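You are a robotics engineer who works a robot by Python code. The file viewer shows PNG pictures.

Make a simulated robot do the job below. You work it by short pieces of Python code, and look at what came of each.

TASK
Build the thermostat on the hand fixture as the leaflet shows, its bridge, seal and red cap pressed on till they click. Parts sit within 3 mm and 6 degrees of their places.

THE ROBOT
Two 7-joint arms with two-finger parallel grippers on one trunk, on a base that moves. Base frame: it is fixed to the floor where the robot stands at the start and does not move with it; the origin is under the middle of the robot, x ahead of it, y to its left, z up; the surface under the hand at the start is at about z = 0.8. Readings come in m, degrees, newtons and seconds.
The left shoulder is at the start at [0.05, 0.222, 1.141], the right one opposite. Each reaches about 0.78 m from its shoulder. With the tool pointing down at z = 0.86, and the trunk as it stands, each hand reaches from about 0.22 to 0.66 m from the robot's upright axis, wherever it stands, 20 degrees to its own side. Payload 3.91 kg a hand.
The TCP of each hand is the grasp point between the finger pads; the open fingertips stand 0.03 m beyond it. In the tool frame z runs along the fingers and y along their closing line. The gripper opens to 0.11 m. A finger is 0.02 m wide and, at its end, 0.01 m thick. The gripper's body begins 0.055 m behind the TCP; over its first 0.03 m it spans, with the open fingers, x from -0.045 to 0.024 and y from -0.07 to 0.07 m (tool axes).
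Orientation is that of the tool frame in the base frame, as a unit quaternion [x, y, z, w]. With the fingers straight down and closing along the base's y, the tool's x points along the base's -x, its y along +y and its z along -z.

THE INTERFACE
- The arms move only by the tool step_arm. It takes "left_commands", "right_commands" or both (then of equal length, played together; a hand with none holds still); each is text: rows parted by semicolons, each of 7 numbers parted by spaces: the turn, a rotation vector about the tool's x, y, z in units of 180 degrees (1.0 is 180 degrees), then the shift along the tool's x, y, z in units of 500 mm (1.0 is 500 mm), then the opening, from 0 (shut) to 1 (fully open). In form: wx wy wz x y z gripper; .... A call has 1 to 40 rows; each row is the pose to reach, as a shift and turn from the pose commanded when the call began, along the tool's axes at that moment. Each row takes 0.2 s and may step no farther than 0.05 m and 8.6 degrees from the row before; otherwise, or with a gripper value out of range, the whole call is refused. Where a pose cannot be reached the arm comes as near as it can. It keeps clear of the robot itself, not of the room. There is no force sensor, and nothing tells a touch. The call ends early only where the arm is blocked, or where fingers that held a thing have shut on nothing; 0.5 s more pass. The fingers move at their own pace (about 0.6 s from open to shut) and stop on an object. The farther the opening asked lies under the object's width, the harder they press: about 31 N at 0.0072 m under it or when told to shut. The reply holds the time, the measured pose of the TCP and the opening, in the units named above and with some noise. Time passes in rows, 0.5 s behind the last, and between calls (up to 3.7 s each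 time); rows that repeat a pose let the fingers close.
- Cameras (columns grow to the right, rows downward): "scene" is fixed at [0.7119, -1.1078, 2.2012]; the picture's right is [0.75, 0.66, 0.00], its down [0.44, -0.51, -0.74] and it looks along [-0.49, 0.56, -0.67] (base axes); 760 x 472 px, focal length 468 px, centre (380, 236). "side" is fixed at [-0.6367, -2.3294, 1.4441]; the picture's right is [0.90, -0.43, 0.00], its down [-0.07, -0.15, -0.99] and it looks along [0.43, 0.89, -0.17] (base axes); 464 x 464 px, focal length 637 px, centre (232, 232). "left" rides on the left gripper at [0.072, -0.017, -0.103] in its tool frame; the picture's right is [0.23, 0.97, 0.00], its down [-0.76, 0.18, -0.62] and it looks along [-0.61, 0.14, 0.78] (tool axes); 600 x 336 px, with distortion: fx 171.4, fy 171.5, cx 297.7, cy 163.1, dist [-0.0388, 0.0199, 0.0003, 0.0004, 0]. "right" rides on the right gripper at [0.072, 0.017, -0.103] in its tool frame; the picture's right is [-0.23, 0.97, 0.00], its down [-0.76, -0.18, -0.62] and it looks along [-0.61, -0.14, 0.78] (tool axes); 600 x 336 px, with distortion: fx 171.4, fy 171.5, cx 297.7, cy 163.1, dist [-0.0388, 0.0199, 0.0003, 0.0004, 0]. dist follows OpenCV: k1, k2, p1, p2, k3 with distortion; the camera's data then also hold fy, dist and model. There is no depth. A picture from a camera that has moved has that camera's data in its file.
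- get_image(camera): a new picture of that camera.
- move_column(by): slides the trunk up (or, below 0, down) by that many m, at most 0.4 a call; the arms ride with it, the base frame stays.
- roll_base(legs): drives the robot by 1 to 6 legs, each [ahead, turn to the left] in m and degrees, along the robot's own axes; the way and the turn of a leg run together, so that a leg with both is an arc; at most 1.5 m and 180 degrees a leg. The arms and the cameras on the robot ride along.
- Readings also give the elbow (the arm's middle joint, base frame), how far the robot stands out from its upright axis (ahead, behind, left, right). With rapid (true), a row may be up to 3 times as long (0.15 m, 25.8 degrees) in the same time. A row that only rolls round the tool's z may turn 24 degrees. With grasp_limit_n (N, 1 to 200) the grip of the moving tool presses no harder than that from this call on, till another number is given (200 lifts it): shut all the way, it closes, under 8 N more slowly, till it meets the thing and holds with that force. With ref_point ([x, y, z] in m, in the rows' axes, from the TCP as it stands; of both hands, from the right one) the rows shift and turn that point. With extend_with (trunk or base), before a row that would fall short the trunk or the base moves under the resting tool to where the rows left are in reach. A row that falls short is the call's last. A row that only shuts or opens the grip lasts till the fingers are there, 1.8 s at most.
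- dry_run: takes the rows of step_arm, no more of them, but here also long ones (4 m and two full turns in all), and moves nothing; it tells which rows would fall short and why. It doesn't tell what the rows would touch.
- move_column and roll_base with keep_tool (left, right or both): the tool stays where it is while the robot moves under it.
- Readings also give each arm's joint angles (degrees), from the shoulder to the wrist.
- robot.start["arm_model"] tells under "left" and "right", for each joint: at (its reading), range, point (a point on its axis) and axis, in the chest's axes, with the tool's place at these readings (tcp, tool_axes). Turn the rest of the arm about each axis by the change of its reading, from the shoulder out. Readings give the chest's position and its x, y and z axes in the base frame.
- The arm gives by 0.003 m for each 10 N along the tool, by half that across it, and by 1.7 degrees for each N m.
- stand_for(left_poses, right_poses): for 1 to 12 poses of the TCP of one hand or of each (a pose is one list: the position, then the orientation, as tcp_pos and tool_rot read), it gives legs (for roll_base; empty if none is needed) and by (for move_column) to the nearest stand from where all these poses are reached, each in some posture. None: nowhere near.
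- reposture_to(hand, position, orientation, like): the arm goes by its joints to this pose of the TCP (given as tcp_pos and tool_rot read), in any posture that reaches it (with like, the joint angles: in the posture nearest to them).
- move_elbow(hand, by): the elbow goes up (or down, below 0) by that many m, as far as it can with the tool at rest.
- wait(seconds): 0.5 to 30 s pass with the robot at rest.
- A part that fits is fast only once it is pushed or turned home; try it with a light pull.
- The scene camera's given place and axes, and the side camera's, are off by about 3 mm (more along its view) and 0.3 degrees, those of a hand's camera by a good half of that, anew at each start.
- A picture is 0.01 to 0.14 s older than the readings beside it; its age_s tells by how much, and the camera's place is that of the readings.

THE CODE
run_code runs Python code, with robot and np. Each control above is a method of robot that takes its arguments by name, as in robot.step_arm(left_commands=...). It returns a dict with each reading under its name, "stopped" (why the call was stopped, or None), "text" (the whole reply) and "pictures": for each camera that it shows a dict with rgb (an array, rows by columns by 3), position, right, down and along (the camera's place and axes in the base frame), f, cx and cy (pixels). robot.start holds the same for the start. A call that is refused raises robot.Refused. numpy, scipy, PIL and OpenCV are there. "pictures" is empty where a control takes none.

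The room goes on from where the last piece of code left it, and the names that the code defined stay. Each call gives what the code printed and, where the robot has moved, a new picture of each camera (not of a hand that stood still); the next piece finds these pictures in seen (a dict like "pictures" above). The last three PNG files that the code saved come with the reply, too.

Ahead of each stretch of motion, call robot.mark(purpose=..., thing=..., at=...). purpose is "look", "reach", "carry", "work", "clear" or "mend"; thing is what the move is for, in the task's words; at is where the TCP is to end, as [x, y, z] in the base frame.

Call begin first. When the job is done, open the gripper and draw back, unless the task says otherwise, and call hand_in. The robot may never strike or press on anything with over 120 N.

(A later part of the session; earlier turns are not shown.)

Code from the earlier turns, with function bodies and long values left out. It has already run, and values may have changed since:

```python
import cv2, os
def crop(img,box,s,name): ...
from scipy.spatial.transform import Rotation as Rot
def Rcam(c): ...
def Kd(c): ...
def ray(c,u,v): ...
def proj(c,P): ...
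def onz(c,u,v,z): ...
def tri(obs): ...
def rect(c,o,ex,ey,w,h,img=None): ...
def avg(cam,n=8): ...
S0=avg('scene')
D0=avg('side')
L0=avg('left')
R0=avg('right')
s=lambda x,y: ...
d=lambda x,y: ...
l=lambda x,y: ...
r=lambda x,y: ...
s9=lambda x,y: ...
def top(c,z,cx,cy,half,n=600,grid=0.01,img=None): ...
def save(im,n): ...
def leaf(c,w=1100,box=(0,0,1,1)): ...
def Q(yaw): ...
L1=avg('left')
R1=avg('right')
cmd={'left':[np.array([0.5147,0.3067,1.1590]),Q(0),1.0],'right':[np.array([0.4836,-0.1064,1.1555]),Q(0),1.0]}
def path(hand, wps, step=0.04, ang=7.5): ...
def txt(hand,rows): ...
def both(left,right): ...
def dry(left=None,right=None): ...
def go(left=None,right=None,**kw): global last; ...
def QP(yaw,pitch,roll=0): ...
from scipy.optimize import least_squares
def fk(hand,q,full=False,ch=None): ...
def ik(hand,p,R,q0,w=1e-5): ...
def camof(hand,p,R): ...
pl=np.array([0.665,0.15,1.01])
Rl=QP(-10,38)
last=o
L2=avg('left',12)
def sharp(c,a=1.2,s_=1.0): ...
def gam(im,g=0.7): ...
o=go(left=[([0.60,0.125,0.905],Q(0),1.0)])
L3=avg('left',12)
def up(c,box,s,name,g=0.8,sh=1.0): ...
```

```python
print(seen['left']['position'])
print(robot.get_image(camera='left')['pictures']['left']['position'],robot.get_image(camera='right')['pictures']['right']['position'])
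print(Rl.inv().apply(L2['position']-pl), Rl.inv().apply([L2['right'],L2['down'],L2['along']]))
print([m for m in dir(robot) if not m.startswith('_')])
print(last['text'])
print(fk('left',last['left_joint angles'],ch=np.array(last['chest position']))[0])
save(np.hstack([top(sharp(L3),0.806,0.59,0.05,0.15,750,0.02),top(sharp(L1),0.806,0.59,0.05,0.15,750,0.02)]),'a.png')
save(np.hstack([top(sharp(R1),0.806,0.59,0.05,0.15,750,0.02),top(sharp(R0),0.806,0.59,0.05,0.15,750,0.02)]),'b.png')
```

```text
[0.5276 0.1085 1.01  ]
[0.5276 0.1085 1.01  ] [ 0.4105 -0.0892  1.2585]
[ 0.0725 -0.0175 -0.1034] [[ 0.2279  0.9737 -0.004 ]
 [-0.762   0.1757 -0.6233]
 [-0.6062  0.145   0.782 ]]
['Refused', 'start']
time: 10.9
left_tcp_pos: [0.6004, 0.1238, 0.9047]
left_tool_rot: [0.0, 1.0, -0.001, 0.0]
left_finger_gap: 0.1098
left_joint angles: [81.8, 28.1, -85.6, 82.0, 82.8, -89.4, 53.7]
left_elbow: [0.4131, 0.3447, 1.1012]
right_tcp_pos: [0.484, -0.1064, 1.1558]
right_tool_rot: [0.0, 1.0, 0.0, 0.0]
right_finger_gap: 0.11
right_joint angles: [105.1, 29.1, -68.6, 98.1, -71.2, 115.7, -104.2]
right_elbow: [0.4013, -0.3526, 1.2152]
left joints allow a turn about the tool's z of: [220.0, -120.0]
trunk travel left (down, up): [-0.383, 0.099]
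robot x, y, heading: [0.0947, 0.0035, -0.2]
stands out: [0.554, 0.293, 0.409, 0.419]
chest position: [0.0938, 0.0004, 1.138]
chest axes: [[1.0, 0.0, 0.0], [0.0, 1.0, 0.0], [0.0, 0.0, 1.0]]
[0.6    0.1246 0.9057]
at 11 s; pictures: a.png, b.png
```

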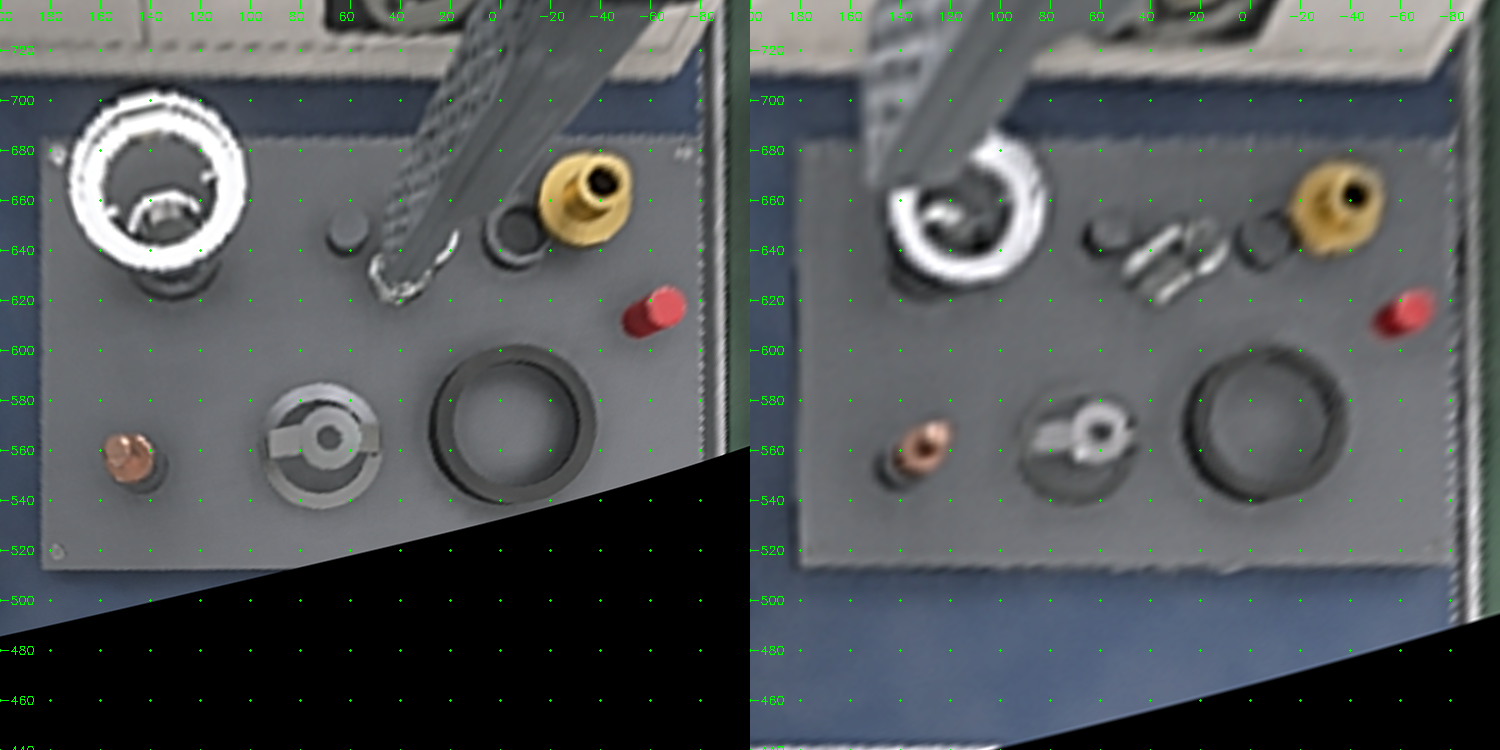

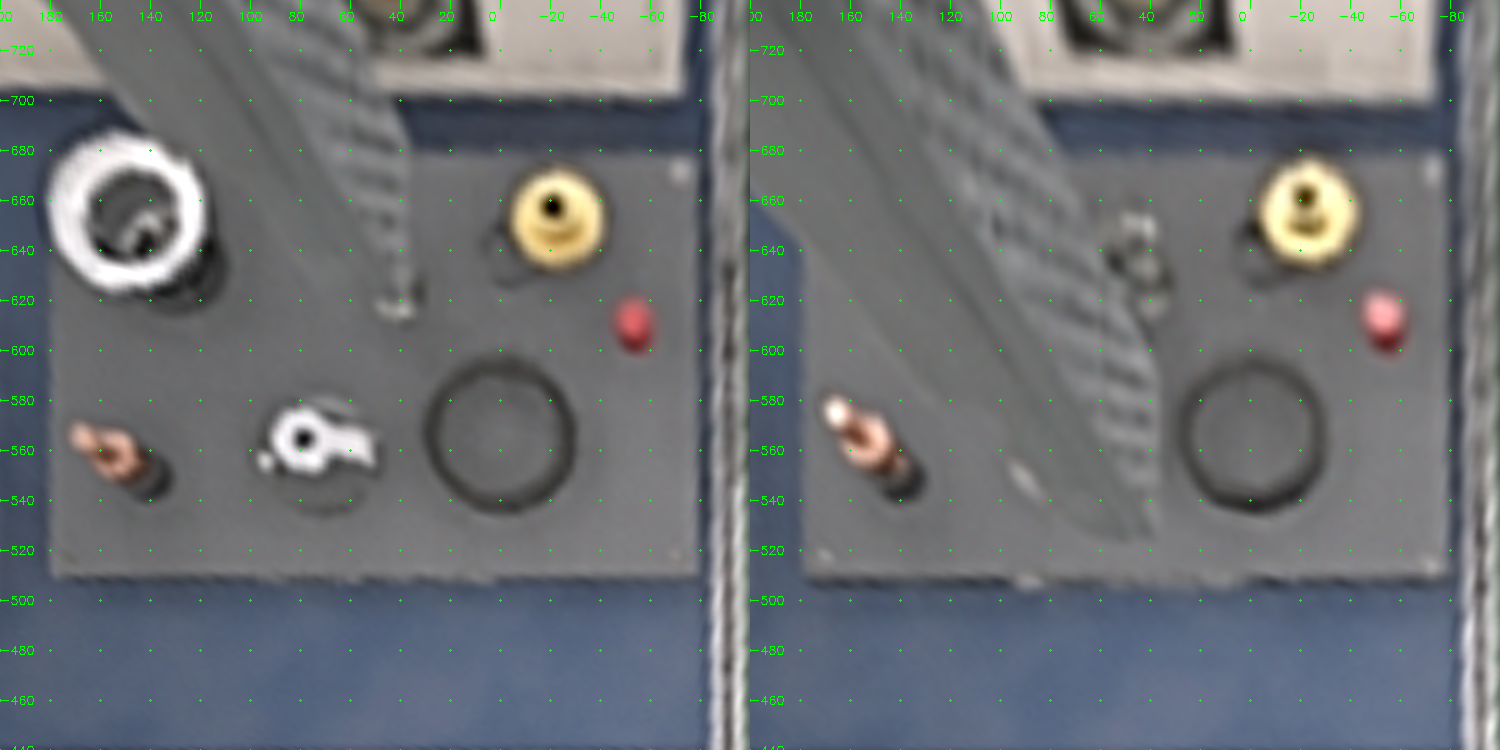

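```python
def overlay(c,box,s,curves,name=None,g=0.8,sh=1.0):
    im=up(c,box,s,None,g,sh).copy()
    cols=[(255,0,0),(0,255,0),(0,120,255),(255,0,255),(255,200,0),(0,255,255)]
    for i,Pp in enumerate(curves):
        uv=(proj(c,np.array(Pp))-[box[0],box[1]]+.5)*s-.5
        for u,v in uv.reshape(-1,2): cv2.circle(im,(int(round(u)),int(round(v))),1,cols[i%6],-1)
    if name: save(im,name)
    return im
def seg(a,b,n=25): return np.linspace(a,b,n)
I=Rot.identity()
ims=[]
for h,c in (('left',L2),('right',R1)):
    cc=camof(h,[0,0,0],I);cc['rgb']=gam(sharp(c)['rgb'],0.7)
    for y in (-0.055,0.055):
        # rectify pad plane: x horizontal, z vertical
        st=0.00012
        im=rect(cc,[-0.02,y,-0.06],[st,0,0],[0,0,st],int(0.045/st),int(0.105/st)).copy()
        for x in (-0.01,0,0.01):
            for z in np.arange(-0.05,0.0301,0.005): cv2.circle(im,(int((x+0.02)/st),int((z+0.06)/st)),2,(255,0,0),-1)
        ims.append(im)
save(np.hstack(ims),'a.png')
```

```text
at 11 s; pictures: a.png
```

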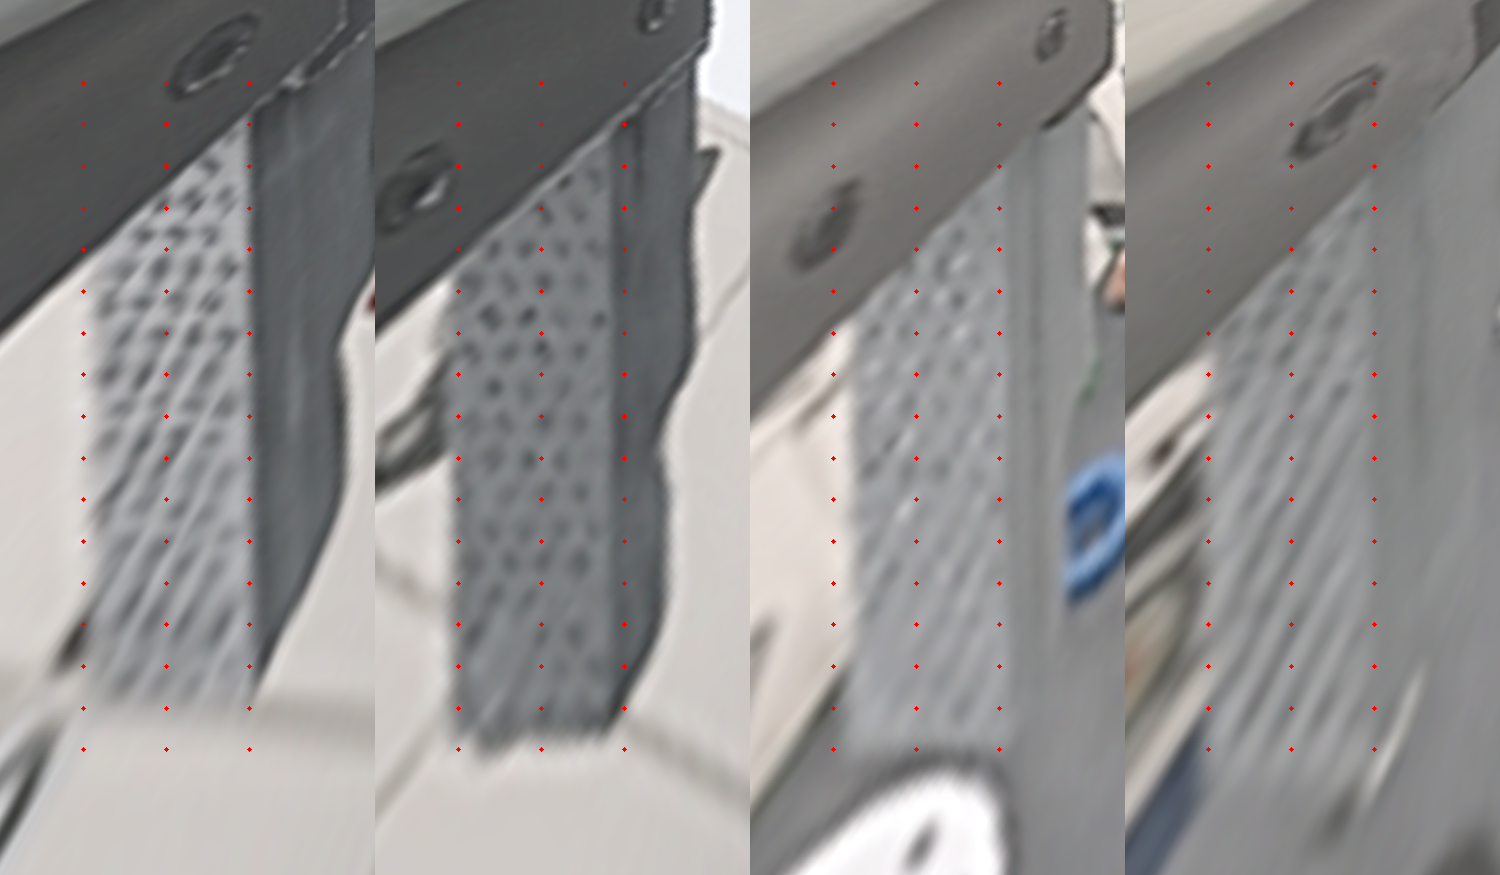

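```python
PIC={'L0':('left',L0,np.array([0.4206,0.3070,1.159]),Q(0)),'L1':('left',L1,np.array([0.5147,0.3067,1.1591]),Q(0)),
     'L3':('left',L3,np.array([0.600,0.1247,0.9053]),Q(0)),
     'R0':('right',R0,np.array([0.3892,-0.1059,1.1553]),Q(0)),'R1':('right',R1,np.array([0.4837,-0.1063,1.1557]),Q(0))}
OBS=[]
def ot(n,name,px,py,sg=0.4):
    c=PIC[n][1]; uv=proj(c,np.array([0.74-py*0.0004,0.2-px*0.0004,0.806])); OBS.append((n,name,uv,sg))
def oc(n,name,px,py,x0,y0,s_,sg=0.4): OBS.append((n,name,np.array([x0+(px+.5)/s_-.5,y0+(py+.5)/s_-.5]),sg))
for k,v in dict(rA=(58,551),rB=(57,154),rC=(683,153),bh=(329,438),vh=(603,182),red=(667,305),NL=(41,570),FL=(41,137),cu=(120,450)).items(): ot('L3',k,*v)
for k,v in dict(bh=(350,432),vh=(605,195),red=(664,309),NL=(49,567),FL=(47,140),cu=(187,435)).items(): ot('L1',k,*v)
for k,v in dict(rC=(681,171),bh=(304,439),vh=(553,206),red=(634,316),NL=(51,575),cu=(82,436)).items(): ot('R1',k,*v)
for k,v in dict(rA=(75,556),rC=(683,171),vh=(555,195),red=(633,312),NL=(53,579),cu=(85,411)).items(): ot('R0',k,*v)
for n,pp,b in (('L1',[(1165,345),(1016,366),(1050,517),(1186,497)],(120,20,7)),('R1',[(1187,117),(992,226),(995,360),(1177,270)],(310,20,6.5)),('L3',[(922,330),(433,396),(297,780),(680,745)],(385,30,8)),
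   ('L0',[(1017,358),(907,371),(933,471),(1037,460)],(110,50,6)),('R0',[(1024,229),(886,298),(896,389),(1030,331)],(300,50,6)),('S',[(537,127),(528,207),(650,237),(655,155)],(520,280,9))):
    for i,p in enumerate(pp): oc(n,'s%d'%i,*p,*b)
for k,v in dict(rA=(786,288),rB=(775,578),rC=(272,483),bh=(524,340),vh=(336,479),red=(257,377),NL=(797,268),cu=(677,362)).items(): oc('L0',k,*v,110,50,6)
for k,v in dict(bh=(412,507),vh=(528,800),red=(389,805),NL=(410,315),FL=(808,535),cu=(485,353)).items(): oc('S',k,*v,520,280,9)
for k,v in dict(red=(1003,437),cu=(478,195),vh=(1082,372),NL=(292,338),bh=(615,338)).items(): oc('D',k,*v,200,245,16,0.6)
FO={'left':[(-1,1,251,150),(-1,1,254,400),(-1,1,255,650),(-1,-1,88,300),(-1,-1,93,500),(-1,-1,92,620),(-1,0,240,712),(1,1,236,170),(1,1,237,400),(1,1,236,650),(1,-1,73,320),(1,-1,75,500),(1,-1,75,700),(1,0,160,745)],
    'right':[(-1,1,258,200),(-1,1,260,400),(-1,1,263,700),(-1,-1,102,350),(-1,-1,105,500),(-1,-1,102,700),(-1,0,180,750),(1,1,249,300),(1,1,249,600),(1,-1,87,400),(1,-1,86,700),(1,0,160,775)]}
SC={'left':[(179,193),(241,202),(372,220),(419,226)],'right':[(178,216),(223,210),(349,191),(410,182)]}
def shift(c,dp,dr):
    c=dict(c);R=Rot.from_rotvec(dr);c['position']=c['position']+dp
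    for k in('right','down','along'): c[k]=R.apply(c[k])
    return c
MO={'left':np.zeros(6),'right':np.zeros(6)}
def cam(hand,p,R,rgb=None,mo=None):
    m=MO[hand] if mo is None else mo
    c=shift(camof(hand,p,R),R.apply(m[:3]),R.apply(m[3:]))
    if rgb is not None: c['rgb']=rgb
    return c
LM={}
def BA(verbose=True):
    names=sorted({o_[1] for o_ in OBS}); pn=list(PIC)
    def unpack(x):
        mo={'left':x[0:6]*1e-3,'right':x[6:12]*1e-3}; C={'S':shift(S0,x[12:15]*1e-3,x[15:18]*1e-3),'D':shift(D0,x[18:21]*1e-3,x[21:24]*1e-3)}
        for i,n in enumerate(pn):
            h,c,p,R=PIC[n];e=x[30+6*i:36+6*i]*1e-3; C[n]=cam(h,p+e[:3],Rot.from_rotvec(e[3:])*R,c['rgb'],mo[h])
        k=30+6*len(pn); return mo,C,{n:x[k+3*i:k+3*i+3]*1e-3 for i,n in enumerate(names)}
    fo={h:[(sy,e,proj(camof(h,[0,0,0],I),np.array([-0.02+px*0.00012,sy*0.055,-0.06+py*0.00012]))) for sy,e,px,py in FO[h]] for h in FO}
    def f(x):
        mo,C,Lm=unpack(x); r_=[x[0:3]/1.7,x[3:6]/3,x[6:9]/1.7,x[9:12]/3,x[12:15]/4,x[15:18]/5,x[18:21]/4,x[21:24]/5,(x[24:30]-[9.8,29.5,24,-60,20,42])/[0.3,0.7,1.5,5,10,10]]
        for i in range(len(pn)): r_+= [x[30+6*i:33+6*i]/0.4,x[33+6*i:36+6*i]/1.5]
        for n,name,uv,sg in OBS: r_.append((proj(C[n],Lm[name])-uv)/sg)
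        for h in fo:
            c=cam(h,np.zeros(3),I,None,mo[h])
            for sy,e,uv in fo[h]:
                rr=ray(c,*uv);P_=(c['position']+rr*(sy*0.055-c['position'][1])/rr[1])*1000
                r_.append([(P_[0]-e*x[24])/0.5 if e else (P_[2]-x[25])/1.2])
            for yy,uv in zip((-x[29],-x[28],x[28],x[29]),SC[h]): r_.append((proj(c,np.array([x[26],yy,x[27]])*1e-3)-uv)/1.0)
        return np.concatenate(r_)
    x0=np.zeros(30+6*len(pn)+3*len(names)); x0[24:30]=[9.8,29.5,24,-60,20,42]
    _,C,_=unpack(x0);k=30+6*len(pn)
    for i,n in enumerate(names): x0[k+3*i:k+3*i+3]=1000*tri([(C[a],*uv) for a,b,uv,_ in OBS if b==n])[0]
    s_=least_squares(f,x0,loss='soft_l1',f_scale=1.5); mo,C,Lm=unpack(s_.x); MO.update(mo);LM.update(Lm)
    sd=np.sqrt(np.diag(np.linalg.inv(s_.jac.T@s_.jac)))
    if verbose:
        print('cost',s_.cost,len(s_.fun)); print(np.round(s_.x[:30].reshape(-1,6),2)); print('sd',np.round(sd[:12],2)); print(np.round(s_.x[30:k].reshape(-1,6),2))
        for n in names: print(n,Lm[n],[ (a,round(float(np.linalg.norm(proj(C[a],Lm[n])-uv)),1)) for a,b,uv,_ in OBS if b==n])
    return C
C=BA()
```

```text
cost 44.373162575213385 242
[[  0.73   0.5    2.02  -0.29  -1.6   -1.11]
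 [ -1.01   0.2   -1.59  -2.51  -1.48  -0.57]
 [  2.04  -2.57   1.09   1.22  -2.35   0.19]
 [  0.53  -0.47  -0.68  -3.97   0.55  -2.65]
 [  9.69  29.54  22.73 -63.68  24.6   45.08]]
sd [0.25 0.24 0.82 1.53 1.91 1.77 0.25 0.24 0.82 1.51 1.76 1.65]
[[ 0.17 -0.15  0.02  0.02 -0.3   0.07]
 [-0.11  0.12 -0.02  0.78  0.5  -0.29]
 [-0.08 -0.02  0.02 -1.92 -0.64  0.63]
 [ 0.04 -0.01  0.07  0.42 -0.27 -0.43]
 [-0.04  0.09 -0.09  0.09  0.32 -0.29]]
FL [0.6823 0.1826 0.8067] [('L3', 0.1), ('L1', 0.2), ('S', 0.2)]
NL [0.5125 0.1821 0.8067] [('L3', 0.1), ('L1', 0.0), ('R1', 0.3), ('R0', 0.4), ('L0', 0.0), ('S', 0.7), ('D', 0.3)]
bh [0.5604 0.0733 0.8276] [('L3', 0.2), ('L1', 0.1), ('R1', 0.4), ('L0', 0.4), ('S', 0.3), ('D', 0.5)]
cu [0.5523 0.1428 0.851 ] [('L3', 1.2), ('L1', 0.5), ('R1', 0.7), ('R0', 0.8), ('L0', 2.5), ('S', 0.3), ('D', 0.3)]
rA [0.5201 0.1759 0.8055] [('L3', 0.3), ('R0', 0.9), ('L0', 1.2)]
rB [0.6763 0.1764 0.8061] [('L3', 0.1), ('L0', 0.2)]
rC [ 0.6769 -0.0707  0.8052] [('L3', 0.2), ('R1', 0.1), ('R0', 0.0), ('L0', 0.4)]
red [ 0.6107 -0.0521  0.8193] [('L3', 0.1), ('L1', 0.1), ('R1', 0.5), ('R0', 0.1), ('L0', 0.1), ('S', 0.2), ('D', 0.2)]
s0 [0.5162 0.2818 0.8438] [('L1', 0.1), ('R1', 0.1), ('L3', 0.3), ('L0', 0.2), ('R0', 0.5), ('S', 0.4)]
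s1 [0.5327 0.2376 0.843 ] [('L1', 0.2), ('R1', 0.2), ('L3', 0.2), ('L0', 0.2), ('R0', 0.1), ('S', 0.4)]
s2 [0.5766 0.2539 0.843 ] [('L1', 0.1), ('R1', 0.3), ('L3', 0.3), ('L0', 0.2), ('R0', 0.2), ('S', 0.1)]
s3 [0.5604 0.2981 0.8441] [('L1', 0.5), ('R1', 0.3), ('L3', 0.3), ('L0', 0.3), ('R0', 0.2), ('S', 0.2)]
vh [ 0.6499 -0.0224  0.8281] [('L3', 0.2), ('L1', 0.2), ('R1', 0.1), ('R0', 0.1), ('L0', 0.4), ('S', 0.2), ('D', 0.2)]
at 11 s; pictures: none, as the robot has not moved
```

```python
from scipy.ndimage import map_coordinates, gaussian_filter1d
def circ(x,y,z,r_,n=90,a=(0,360)):
    t=np.radians(np.linspace(a[0],a[1],n,endpoint=False)); return np.stack([x+r_*np.cos(t),y+r_*np.sin(t),np.full(n,z)],1)
def chan(c,ch):
    f=c['rgb'].astype(float)
    return {'g':f.mean(2),'y':f[...,0]+f[...,1]-2*f[...,2],'r':f[...,0]-f[...,1]}[ch]
def edges(c,par,pol,a=(0,360),w=2.0,ch='g',n=72,thr=3):
    P_=circ(*par,n=n,a=a); P2=circ(par[0],par[1],par[2],par[3]+0.001,n=n,a=a);P3=circ(*par,n=n,a=(a[0]+1,a[1]+1))
    uv=proj(c,P_);t=proj(c,P3)-uv;nn=np.stack([t[:,1],-t[:,0]],1);nn/=np.linalg.norm(nn,axis=1)[:,None];nn*=np.sign(((proj(c,P2)-uv)*nn).sum(1))[:,None]
    ss=np.arange(-w-1,w+1.01,0.1);S_=uv[:,None]+nn[:,None]*ss[None,:,None]
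    v=map_coordinates(chan(c,ch),[S_[...,1],S_[...,0]],order=3,mode='nearest');g=gaussian_filter1d(v,3,axis=1,order=1)*10
    g=np.abs(g) if pol==0 else g*pol; g=g[:,10:-10];k=g.argmax(1);ok=(k>0)&(k<g.shape[1]-1)&(g.max(1)>thr)
    return S_[np.arange(n),k+10][ok]
def rays(c,uv):
    K,d_=Kd(c);p=cv2.undistortPoints(np.asarray(uv,float).reshape(-1,1,2),K,d_)[:,0];return np.c_[p,np.ones(len(p))]@Rcam(c).T
def fitc(views,par,free=(0,1,2,3),w=2.0,ch='g',it=3,thr=3):
    par=np.array(par,float);free=list(free)
    for _ in range(it):
        E=[(v[0],rays(v[0],np.vstack([edges(v[0],par,v[1],a,w,ch,thr=thr) for a in (v[2:] or [(0,360)])]))) for v in views]
        def f(x):
            p=par.copy();p[free]=x*1e-3;o_=[]
            for c,rr in E:
                t=(p[2]-c['position'][2])/rr[:,2];P_=c['position']+rr*t[:,None];o_.append((np.hypot(P_[:,0]-p[0],P_[:,1]-p[1])-p[3])/t*c['f'])
            return np.concatenate(o_)
        s_=least_squares(f,par[free]*1e3,loss='cauchy',f_scale=0.25);par[free]=s_.x*1e-3;w=max(1.2,w*0.7)
    print('  fit mm',np.round(par*1000,2),'n',len(s_.fun),'med px',round(float(np.median(np.abs(s_.fun))),2));return par
fl=fitc([(C['L3'],-1),(C['L1'],-1,(150,330)),(C['R1'],-1)],[0.636,0.131,0.85,0.027],w=3)
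fi=fitc([(C['L3'],1),(C['L1'],1,(150,330)),(C['R1'],1)],[fl[0],fl[1],0.85,0.017],w=3)
print('pocket')
pk=[0.5465,0.2679,0.847,0.015]
save(np.hstack([top(sharp(C[n]),0.848,0.5465,0.2679,0.05,500,0.01) for n in ('L3','L1','R1')]),'a.png')
save(np.hstack([top(sharp(C[n]),fl[2],0.635,0.13,0.05,500,0.01) for n in ('L3','S','R1')]),'b.png')
```

```text
fit mm [637.43 131.   846.78  27.61] n 216 med px 0.17
  fit mm [637.93 131.11 842.64  18.56] n 215 med px 0.17
pocket
at 11 s; pictures: a.png, b.png
```

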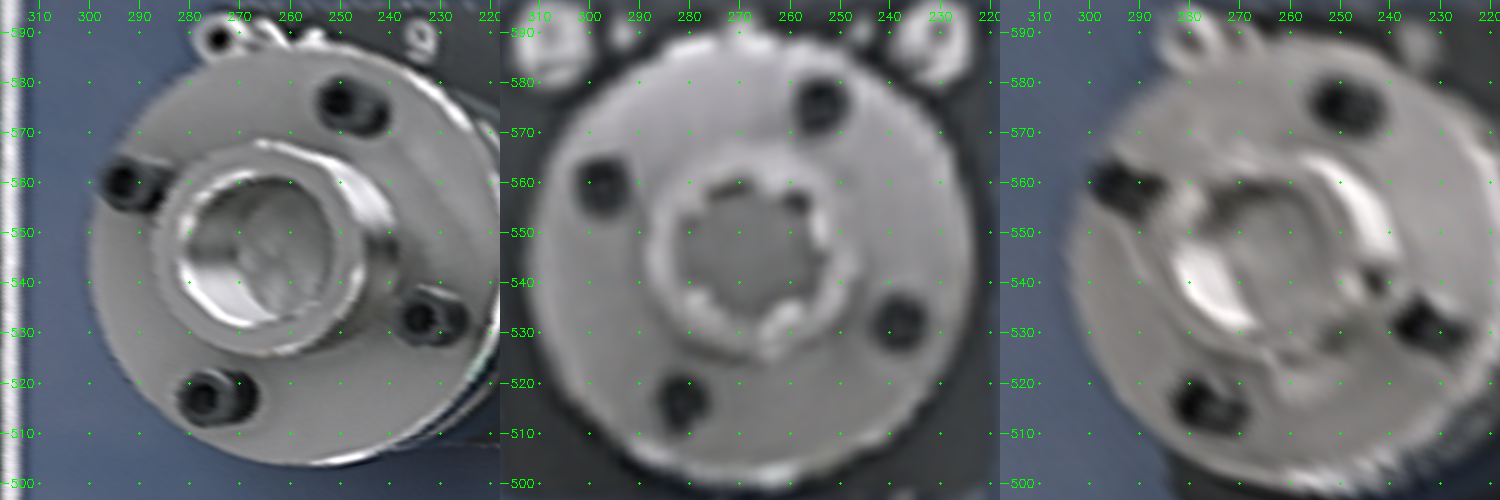

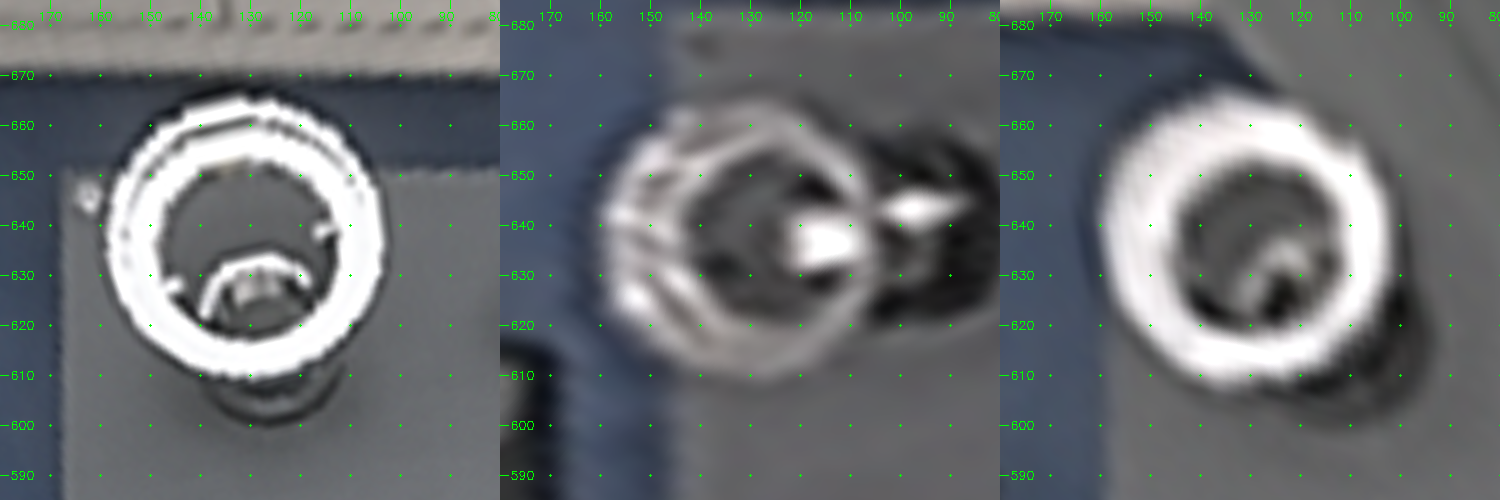

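```python
def decon(c,sg=0.7,it=25):
    c=dict(c);f=c['rgb'].astype(np.float32)+5;e=f.copy()
    for _ in range(it): e*=cv2.GaussianBlur(f/(cv2.GaussianBlur(e,(0,0),sg)+1e-3),(0,0),sg)
    c['rgb']=np.clip(e-5,0,255).astype(np.uint8);return c
def st_(im,a=40,b=200): return np.clip((im.astype(float)-a)/(b-a)*255,0,255).astype(np.uint8)
c=decon(L2,0.6,10)
save(np.hstack([st_(leaf(cc,700,(0.195,0.70,0.30,0.87)),20,180) for cc in (L2,c)]),'a.png')
save(np.hstack([st_(leaf(cc,370,b),40,210)[:520] for b in ((0.33,0.185,0.41,0.345),(0.563,0.185,0.643,0.345)) for cc in (L2,c)]),'b.png')
overlay(C['D'],(238,250,260,272),40,[circ(*fl),circ(*fi),circ(fl[0],fl[1],0.805,0.018)],'c.png',sh=0)
```

```text
at 11 s; pictures: a.png, b.png, c.png
```

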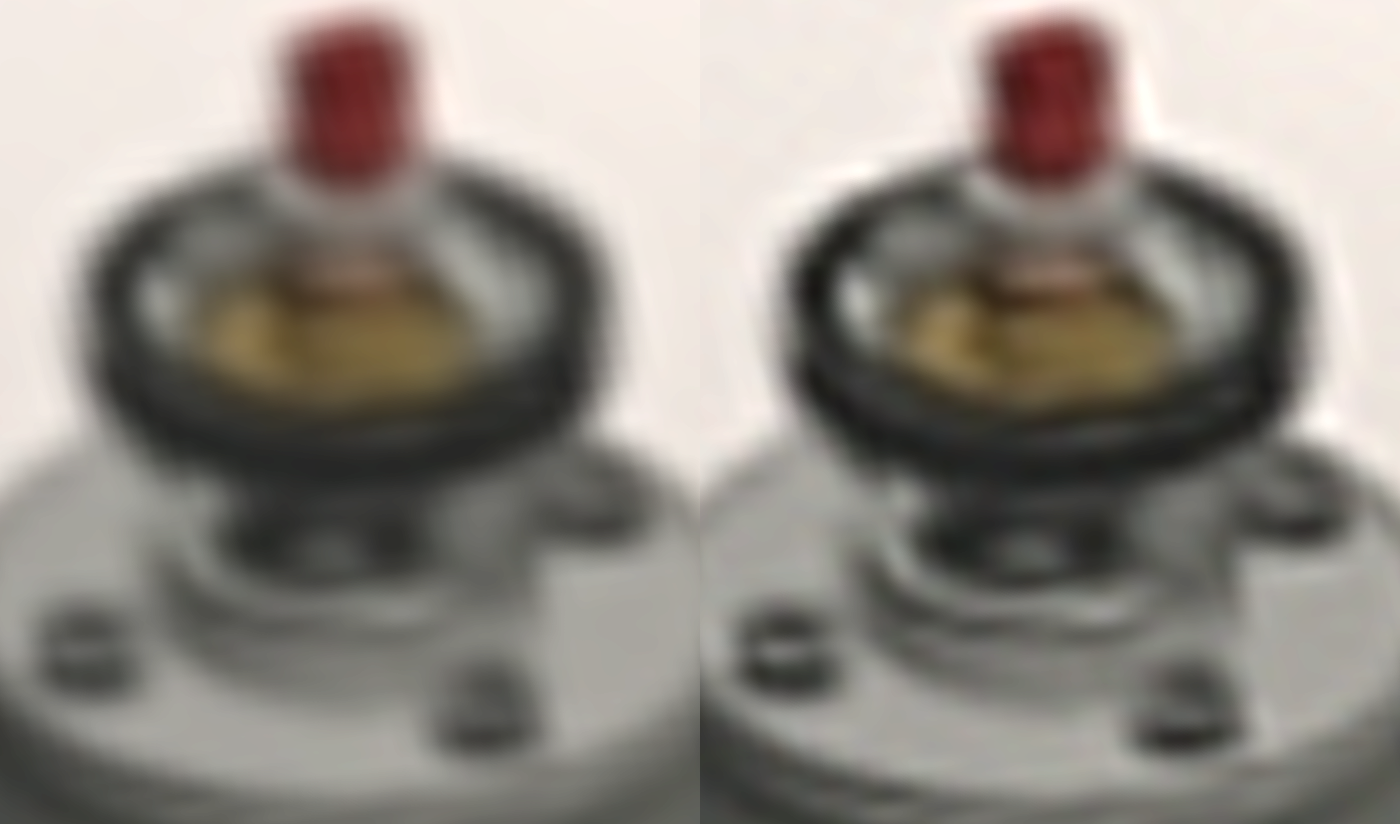

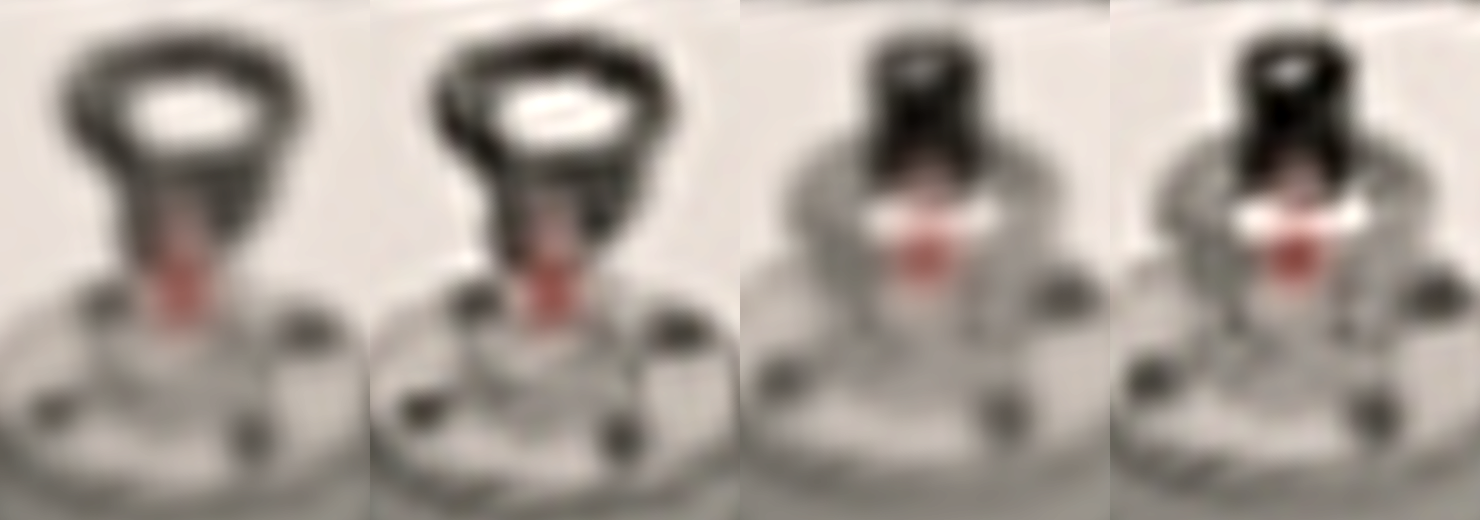

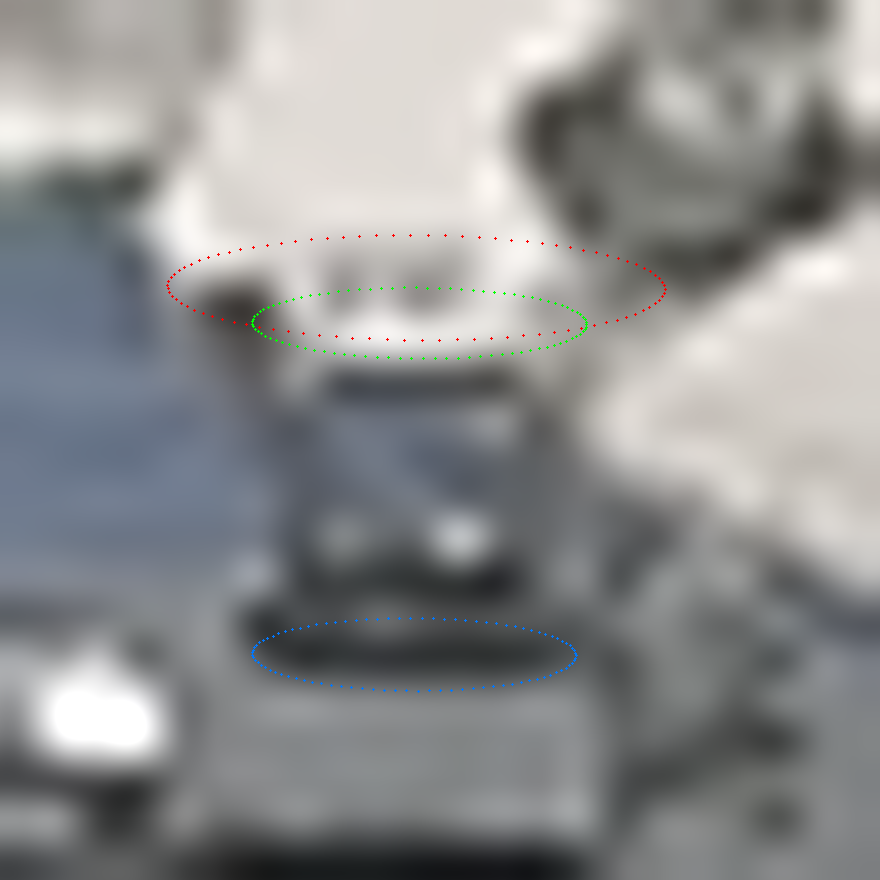

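```python
def QH(psi,pitch=0):
    z=np.array([np.cos(np.radians(psi))*np.cos(np.radians(pitch)),np.sin(np.radians(psi))*np.cos(np.radians(pitch)),-np.sin(np.radians(pitch))]);x=np.array([0,0,1.]);x=x-z*(x@z);x/=np.linalg.norm(x)
    return Rot.from_matrix(np.array([x,np.cross(z,x),z]).T)
Ro=QH(52,0);co=np.array([0.395,0.175,0.935]);po=co-Ro.apply([0.072,0.017,-0.103]);print(po)
c=camof('right',po,Ro);print(proj(c,[[0.5465,0.268,z] for z in (0.84,0.88,0.92,0.94)]),proj(c,[[0.637,0.131,0.84],[0.552,0.143,0.84]]))
qr=np.array(last['right_joint angles'])
for q0 in (qr,[60,0,-90,90,0,30,0],[60,0,-90,90,-90,30,90],[60,0,-90,90,90,-30,-90]):
    q,e=ik('right',po,Ro,np.array(q0,float));print(np.round(q),round(e,4),fk('right',q,1)[2][[3,5]])
pre=po-0.10*Ro.apply([0,0,1])+[0,0,0.06]
print(pre,np.degrees((Q(0).inv()*Ro).magnitude()))
dry(right=[(pre,Ro,0.3),(po,Ro,0.3)])
q=qr
for p,R,g in path('right',[(pre,Ro,0.3),(po,Ro,0.3)])[1::2]:
    q,e=ik('right',p,R,q);print(p,np.round(q),round(e,4),fk('right',q,1)[2][[3,5]].ravel())
```

```text
[0.445  0.2666 0.863 ]
[[375.5781 122.6701]
 [377.4805  83.257 ]
 [380.1266  29.675 ]
 [382.2656  -5.8711]] [[705.5528  97.6352]
 [613.0766 167.7633]]
[  10.  -12.  -64.   80.  -66.  -14. -110.] 0.0 [[ 0.2044 -0.1439  0.8595]
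 [ 0.3281  0.1169  0.863 ]]
[  55.  -11. -114.   80.  -47.  -55.  -66.] 0.0 [[ 0.3766 -0.1469  0.9698]
 [ 0.3281  0.1169  0.863 ]]
[  -2.  -20.  -50.   80. -164.    4.  -30.] 0.0 [[ 0.1466 -0.1076  0.8656]
 [ 0.3281  0.1169  0.863 ]]
[  65.  -17. -126.   80.  -39.  -62.  -56.] 0.0 [[ 0.3938 -0.1211  1.0126]
 [ 0.3281  0.1169  0.8631]]
[0.3835 0.1878 0.923 ] 143.88452685687545
right hand would fall short: row 18, 19, 20, 21, 22, 23 (row 18: the arm would meet the robot's body; short by 0.015 m and 5.0 degrees; another posture of the arm reaches the last pose; with extend_with the robot looks for a place from which the rows are in reach)
[ 0.4736 -0.077   1.1322] [100.  30. -68. 101. -69. 106. -92.] 0.0 [ 0.405  -0.357   1.194   0.4863 -0.1098  1.319 ]
[ 0.4636 -0.0476  1.109 ] [ 94.  32. -67. 106. -68.  95. -81.] 0.0 [ 0.4045 -0.3653  1.1681  0.4829 -0.1138  1.286 ]
[ 0.4536 -0.0181  1.0857] [ 88.  34. -66. 112. -71.  82. -70.] 0.0 [ 0.401  -0.3741  1.1394  0.4729 -0.1162  1.2473]
[0.4435 0.0113 1.0625] [ 81.  36. -67. 118. -78.  68. -59.] 0.0 [ 0.3949 -0.3806  1.1088  0.4565 -0.115   1.2038]
[0.4335 0.0407 1.0393] [ 73.  36. -68. 124. -90.  55. -45.] 0.0 [ 0.3876 -0.3814  1.0744  0.4338 -0.1086  1.1568]
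[0.4235 0.0701 1.016 ] [  61.   33.  -68.  128. -111.   47.  -27.] 0.0 [ 0.3753 -0.3697  1.0234  0.4059 -0.0953  1.1077]
[0.4135 0.0996 0.9928] [  44.   27.  -65.  130. -135.   45.  -13.] 0.0 [ 0.3411 -0.3402  0.9505  0.3737 -0.0743  1.0581]
[0.4035 0.129  0.9695] [  25.   18.  -63.  128. -158.   42.   -6.] 0.0 [ 0.2758 -0.297   0.8839  0.3387 -0.045   1.0098]
[0.3935 0.1584 0.9463] [  -4.    0.  -52.  122. -164.   36.  -26.] 0.0 [ 0.1342 -0.2083  0.8432  0.3024 -0.0074  0.9643]
[0.3835 0.1878 0.923 ] [ -21.  -11.  -50.  112. -164.   19.  -38.] 0.0 [ 0.0546 -0.1495  0.8659  0.2665  0.0381  0.923 ]
[0.4245 0.2404 0.883 ] [  -9.  -17.  -49.   92. -161.   10.  -37.] 0.0 [ 0.1122 -0.1209  0.8622  0.3075  0.0906  0.883 ]
at 11 s; pictures: scene, side
```

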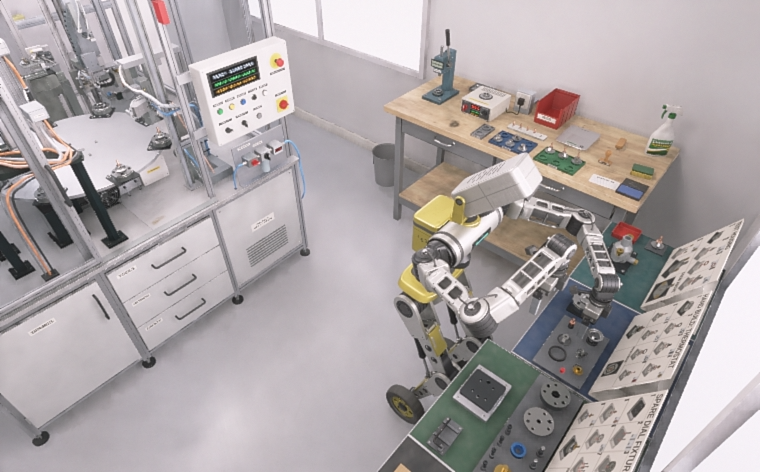

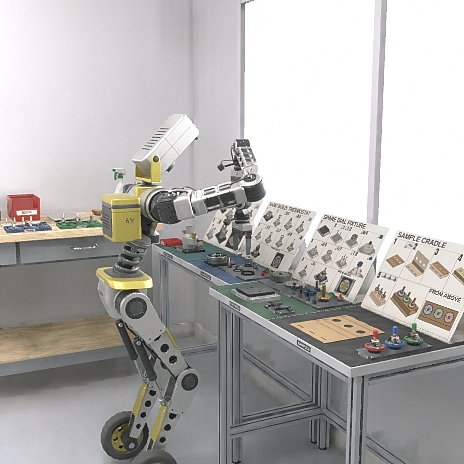

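```python
Ro=QH(66,0);co=np.array([0.398,0.190,0.942]);po=co-Ro.apply([0.072,0.017,-0.103]);print(po)
c=camof('right',po,Ro);print(proj(c,[[0.5465,0.268,z] for z in (0.84,0.88,0.92,0.94)]),proj(c,circ(0.5465,0.268,0.88,0.032))[:,0].max())
q,e=ik('right',po,Ro,np.array([58,-8,-110,75,-45,-45,-66.]));print(np.round(q),round(e,4),fk('right',q,1)[2][[3,5]]);qo=q
for t in np.linspace(0,1,11):
    P_,RR,pp=fk('right',qr+(q-qr)*t,1); print(round(t,1),P_,'cam',P_+RR.apply([0.072,0.017,-0.103]),'elb',pp[3],'wr',pp[5])
crop(seen['side']['rgb'],(170,140,290,290),7,'a.png')
```

```text
[0.4244 0.291  0.87  ]
[[437.3227 137.3972]
 [451.9083  91.7597]
 [476.0544  22.4602]
 [498.4422 -32.2581]] 521.9184309064456
[  57.  -11. -113.   78.  -56.  -40.  -58.] 0.0 [[ 0.3822 -0.1484  0.9769]
 [ 0.3471  0.1174  0.87  ]]
0.0 [ 0.4833 -0.1065  1.1587] cam [ 0.4112 -0.0895  1.2617] elb [ 0.4021 -0.3507  1.2182] wr [ 0.4831 -0.1063  1.3487]
0.1 [ 0.4899 -0.0395  1.1127] cam [ 0.4288 -0.0391  1.2238] elb [ 0.4163 -0.3312  1.1963] wr [ 0.5068 -0.0768  1.2982]
0.2 [0.4894 0.0247 1.0717] cam [0.4406 0.0093 1.1878] elb [ 0.4272 -0.3113  1.1725] wr [ 0.5215 -0.0481  1.2443]
0.3 [0.4848 0.0842 1.036 ] cam [0.4481 0.0541 1.1536] elb [ 0.4344 -0.291   1.1471] wr [ 0.5268 -0.0207  1.1887]
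0.4 [0.4783 0.1379 1.0046] cam [0.4523 0.0939 1.1207] elb [ 0.4379 -0.2705  1.1209] wr [0.523  0.0051 1.133 ]
0.5 [0.4713 0.1844 0.9766] cam [0.4536 0.1276 1.0886] elb [ 0.4376 -0.2499  1.0944] wr [0.5104 0.029  1.0788]
0.6 [0.4642 0.2231 0.9511] cam [0.4517 0.1544 1.057 ] elb [ 0.4334 -0.2292  1.0682] wr [0.4898 0.0509 1.0273]
0.7 [0.4567 0.2532 0.9274] cam [0.446  0.174  1.0258] elb [ 0.4256 -0.2087  1.0428] wr [0.4621 0.0707 0.9799]
0.8 [0.4481 0.2746 0.9056] cam [0.4356 0.1862 0.9957] elb [ 0.4142 -0.1883  1.0188] wr [0.4282 0.0883 0.9374]
0.9 [0.4376 0.2871 0.8862] cam [0.4198 0.1914 0.9675] elb [ 0.3996 -0.1682  0.9966] wr [0.3895 0.1039 0.9007]
1.0 [0.4244 0.291  0.87  ] cam [0.398 0.19  0.942] elb [ 0.3822 -0.1484  0.9769] wr [0.3471 0.1174 0.87  ]
at 11 s; pictures: a.png
```

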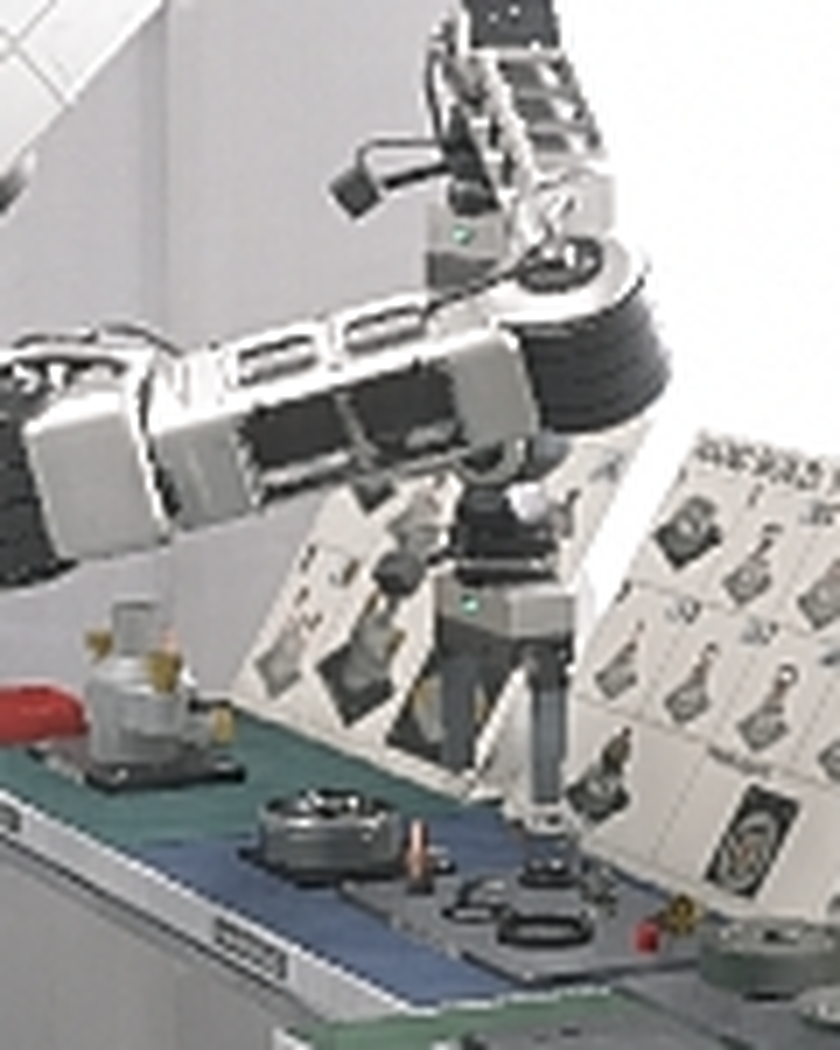

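```python
wps=[]
for t in np.linspace(0,1,25)[1:]:
    P_,RR=fk('right',qr+(qo-qr)*t); wps.append((P_+[-0.085*np.sin(np.pi*t),0,0],RR,1-t*0.85,0.05))
wps[-1]=(po,Ro,0.15,0.05)
print(len(path('right',wps)))
dry(right=wps)
dry(left=[([0.6372,0.131,0.895],Q(20),0.75),([0.6372,0.131,0.868],Q(20),0.75,0.015)],right=wps)
```

```text
24
right hand would fall short: row 23, 24 (row 23: the arm would meet the robot's body; short by 0.009 m and 5.0 degrees; another posture of the arm reaches the last pose; with extend_with the robot looks for a place from which the rows are in reach)
right hand would fall short: row 23, 24 (row 23: the arm would meet the robot's body; short by 0.009 m and 5.0 degrees; another posture of the arm reaches the last pose; with extend_with the robot looks for a place from which the rows are in reach)
at 11 s; pictures: scene, side
```

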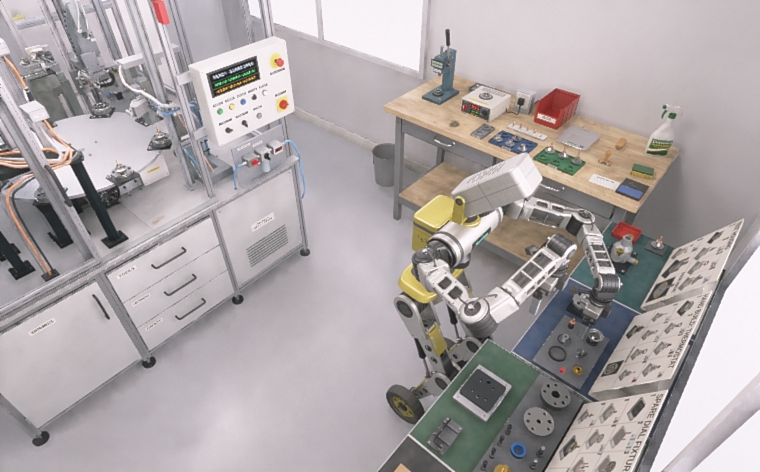

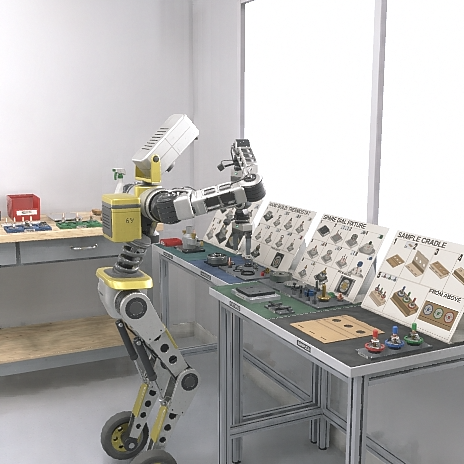

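```python
def sweep(psi,pit,co,pw=0.75,amp=0.08,q0=[58,-8,-110,75,-45,-45,-66.]):
    Ro=QH(psi,pit);po=np.array(co)-Ro.apply([0.072,0.017,-0.103]);qo,e=ik('right',po,Ro,np.array(q0,float));w=[]
    for t in np.linspace(0,1,27)[1:]:
        P_,RR=fk('right',qr+(qo-qr)*t); w.append((P_+[-amp*np.sin(np.pi*min(1,t/pw)),0,0],RR,1-t*0.85,0.05))
    w[-1]=(po,Ro,0.15,0.05);return w
for a in [(66,0,co,0.8),(66,0,co,0.8,0.08,[70,-15,-128,75,-45,-55,-56]),(72,0,[0.405,0.19,0.942],0.8),(66,6,[0.40,0.185,0.95],0.8),(72,6,[0.405,0.19,0.95],0.8)]:
    print(a);dry(right=sweep(*a))
```

```text
(66, 0, array([0.398, 0.19 , 0.942]), 0.8)
right hand would fall short: row 25, 26 (row 25: the arm would meet the robot's body; short by 0.008 m and 5.0 degrees; another posture of the arm reaches the last pose; with extend_with the robot looks for a place from which the rows are in reach)
(66, 0, array([0.398, 0.19 , 0.942]), 0.8, 0.08, [70, -15, -128, 75, -45, -55, -56])
right hand would fall short: row 25, 26 (row 25: the arm would meet the robot's body; short by 0.006 m and 5.0 degrees; another posture of the arm reaches the last pose; with extend_with the robot looks for a place from which the rows are in reach)
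(72, 0, [0.405, 0.19, 0.942], 0.8)
right hand would fall short: row 26 (row 26: the arm would meet the robot's body; short by 0.005 m and 3.0 degrees; another posture of the arm reaches the last pose; with extend_with the robot looks for a place from which the rows are in reach)
(66, 6, [0.4, 0.185, 0.95], 0.8)
right hand would fall short: row 25, 26 (row 25: the arm would meet the robot's body; short by 0.01 m and 5.0 degrees; another posture of the arm reaches the last pose; with extend_with the robot looks for a place from which the rows are in reach)
(72, 6, [0.405, 0.19, 0.95], 0.8)
every row is in reach
at 11 s; pictures: scene, side
```

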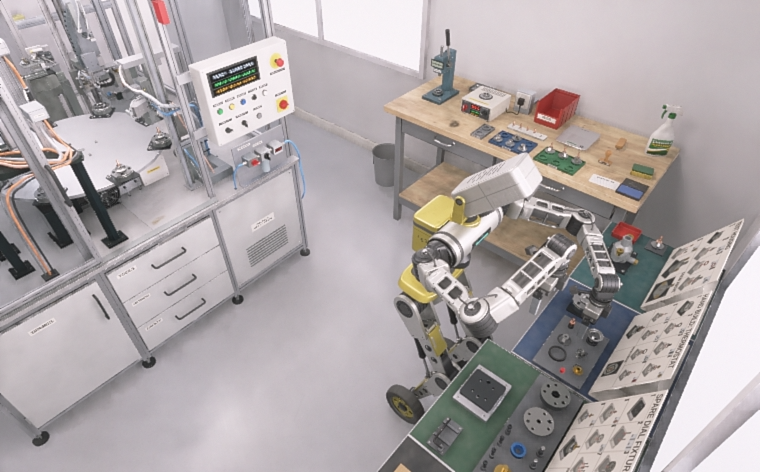

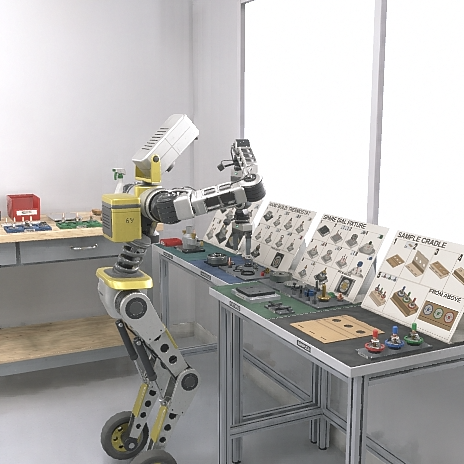

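```python
w=sweep(73,3,[0.407,0.183,0.948],0.8)
lw=[([0.6372,0.131,0.895],Q(20),0.75,0.02),([0.6372,0.131,0.868],Q(20),0.75,0.012)]
rows=both(lw,w);t=robot.dry_run(**{h+'_commands':txt(h,v) for h,v in rows.items()})['text'];print(t,w[-1][0])
if t.startswith('every'):
    robot.mark(purpose="reach",thing="thermostat frame",at=[0.6372,0.131,0.868])
    o=go(left=lw,right=w)
    def snap(h,n=8):
        a=avg(h,n);c=cam(h,cmd[h][0],cmd[h][1],a['rgb']);c['raw']=a;c['pose']=(cmd[h][0].copy(),cmd[h][1])
        print(h,'cam reading - cmd mm',np.round(1000*(a['position']-camof(h,cmd[h][0],cmd[h][1])['position']),1));return c
    L4=snap('left');R4=snap('right')
    save(np.hstack([top(sharp(L4),z,0.637,0.131,0.045,700,0.01) for z in (0.8468,0.83)]),'a.png')
    up(R4,(370,70,540,220),7,'b.png')
```

```text
every row is in reach [0.4197 0.2827 0.8707]
left cmd [0.6372 0.131  0.868 ] err mm [ 0.3  0.3 -0.2] rot err [-0.04  0.23 -0.19] gap 0.0822 J [78.7, 22.8, -86.9, 67.4, 81.1, -84.9, 64.5] elbow [0.42, 0.3195, 1.089]
right cmd [0.4197 0.2827 0.8707] err mm [-0.6 -0.  -0.3] rot err [-0.04  0.2   0.15] gap 0.0161 J [22.4, -6.7, -69.8, 81.2, -144.0, 8.7, -17.0] elbow [0.2599, -0.1696, 0.8728]
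chest [0.0944, 0.0, 1.1407] t 17.0
left cam reading - cmd mm [0.6 2.  1.2]
right cam reading - cmd mm [ 0.4 -1.1  0.6]
at 17 s; pictures: scene, right, left, side, a.png, b.png
```

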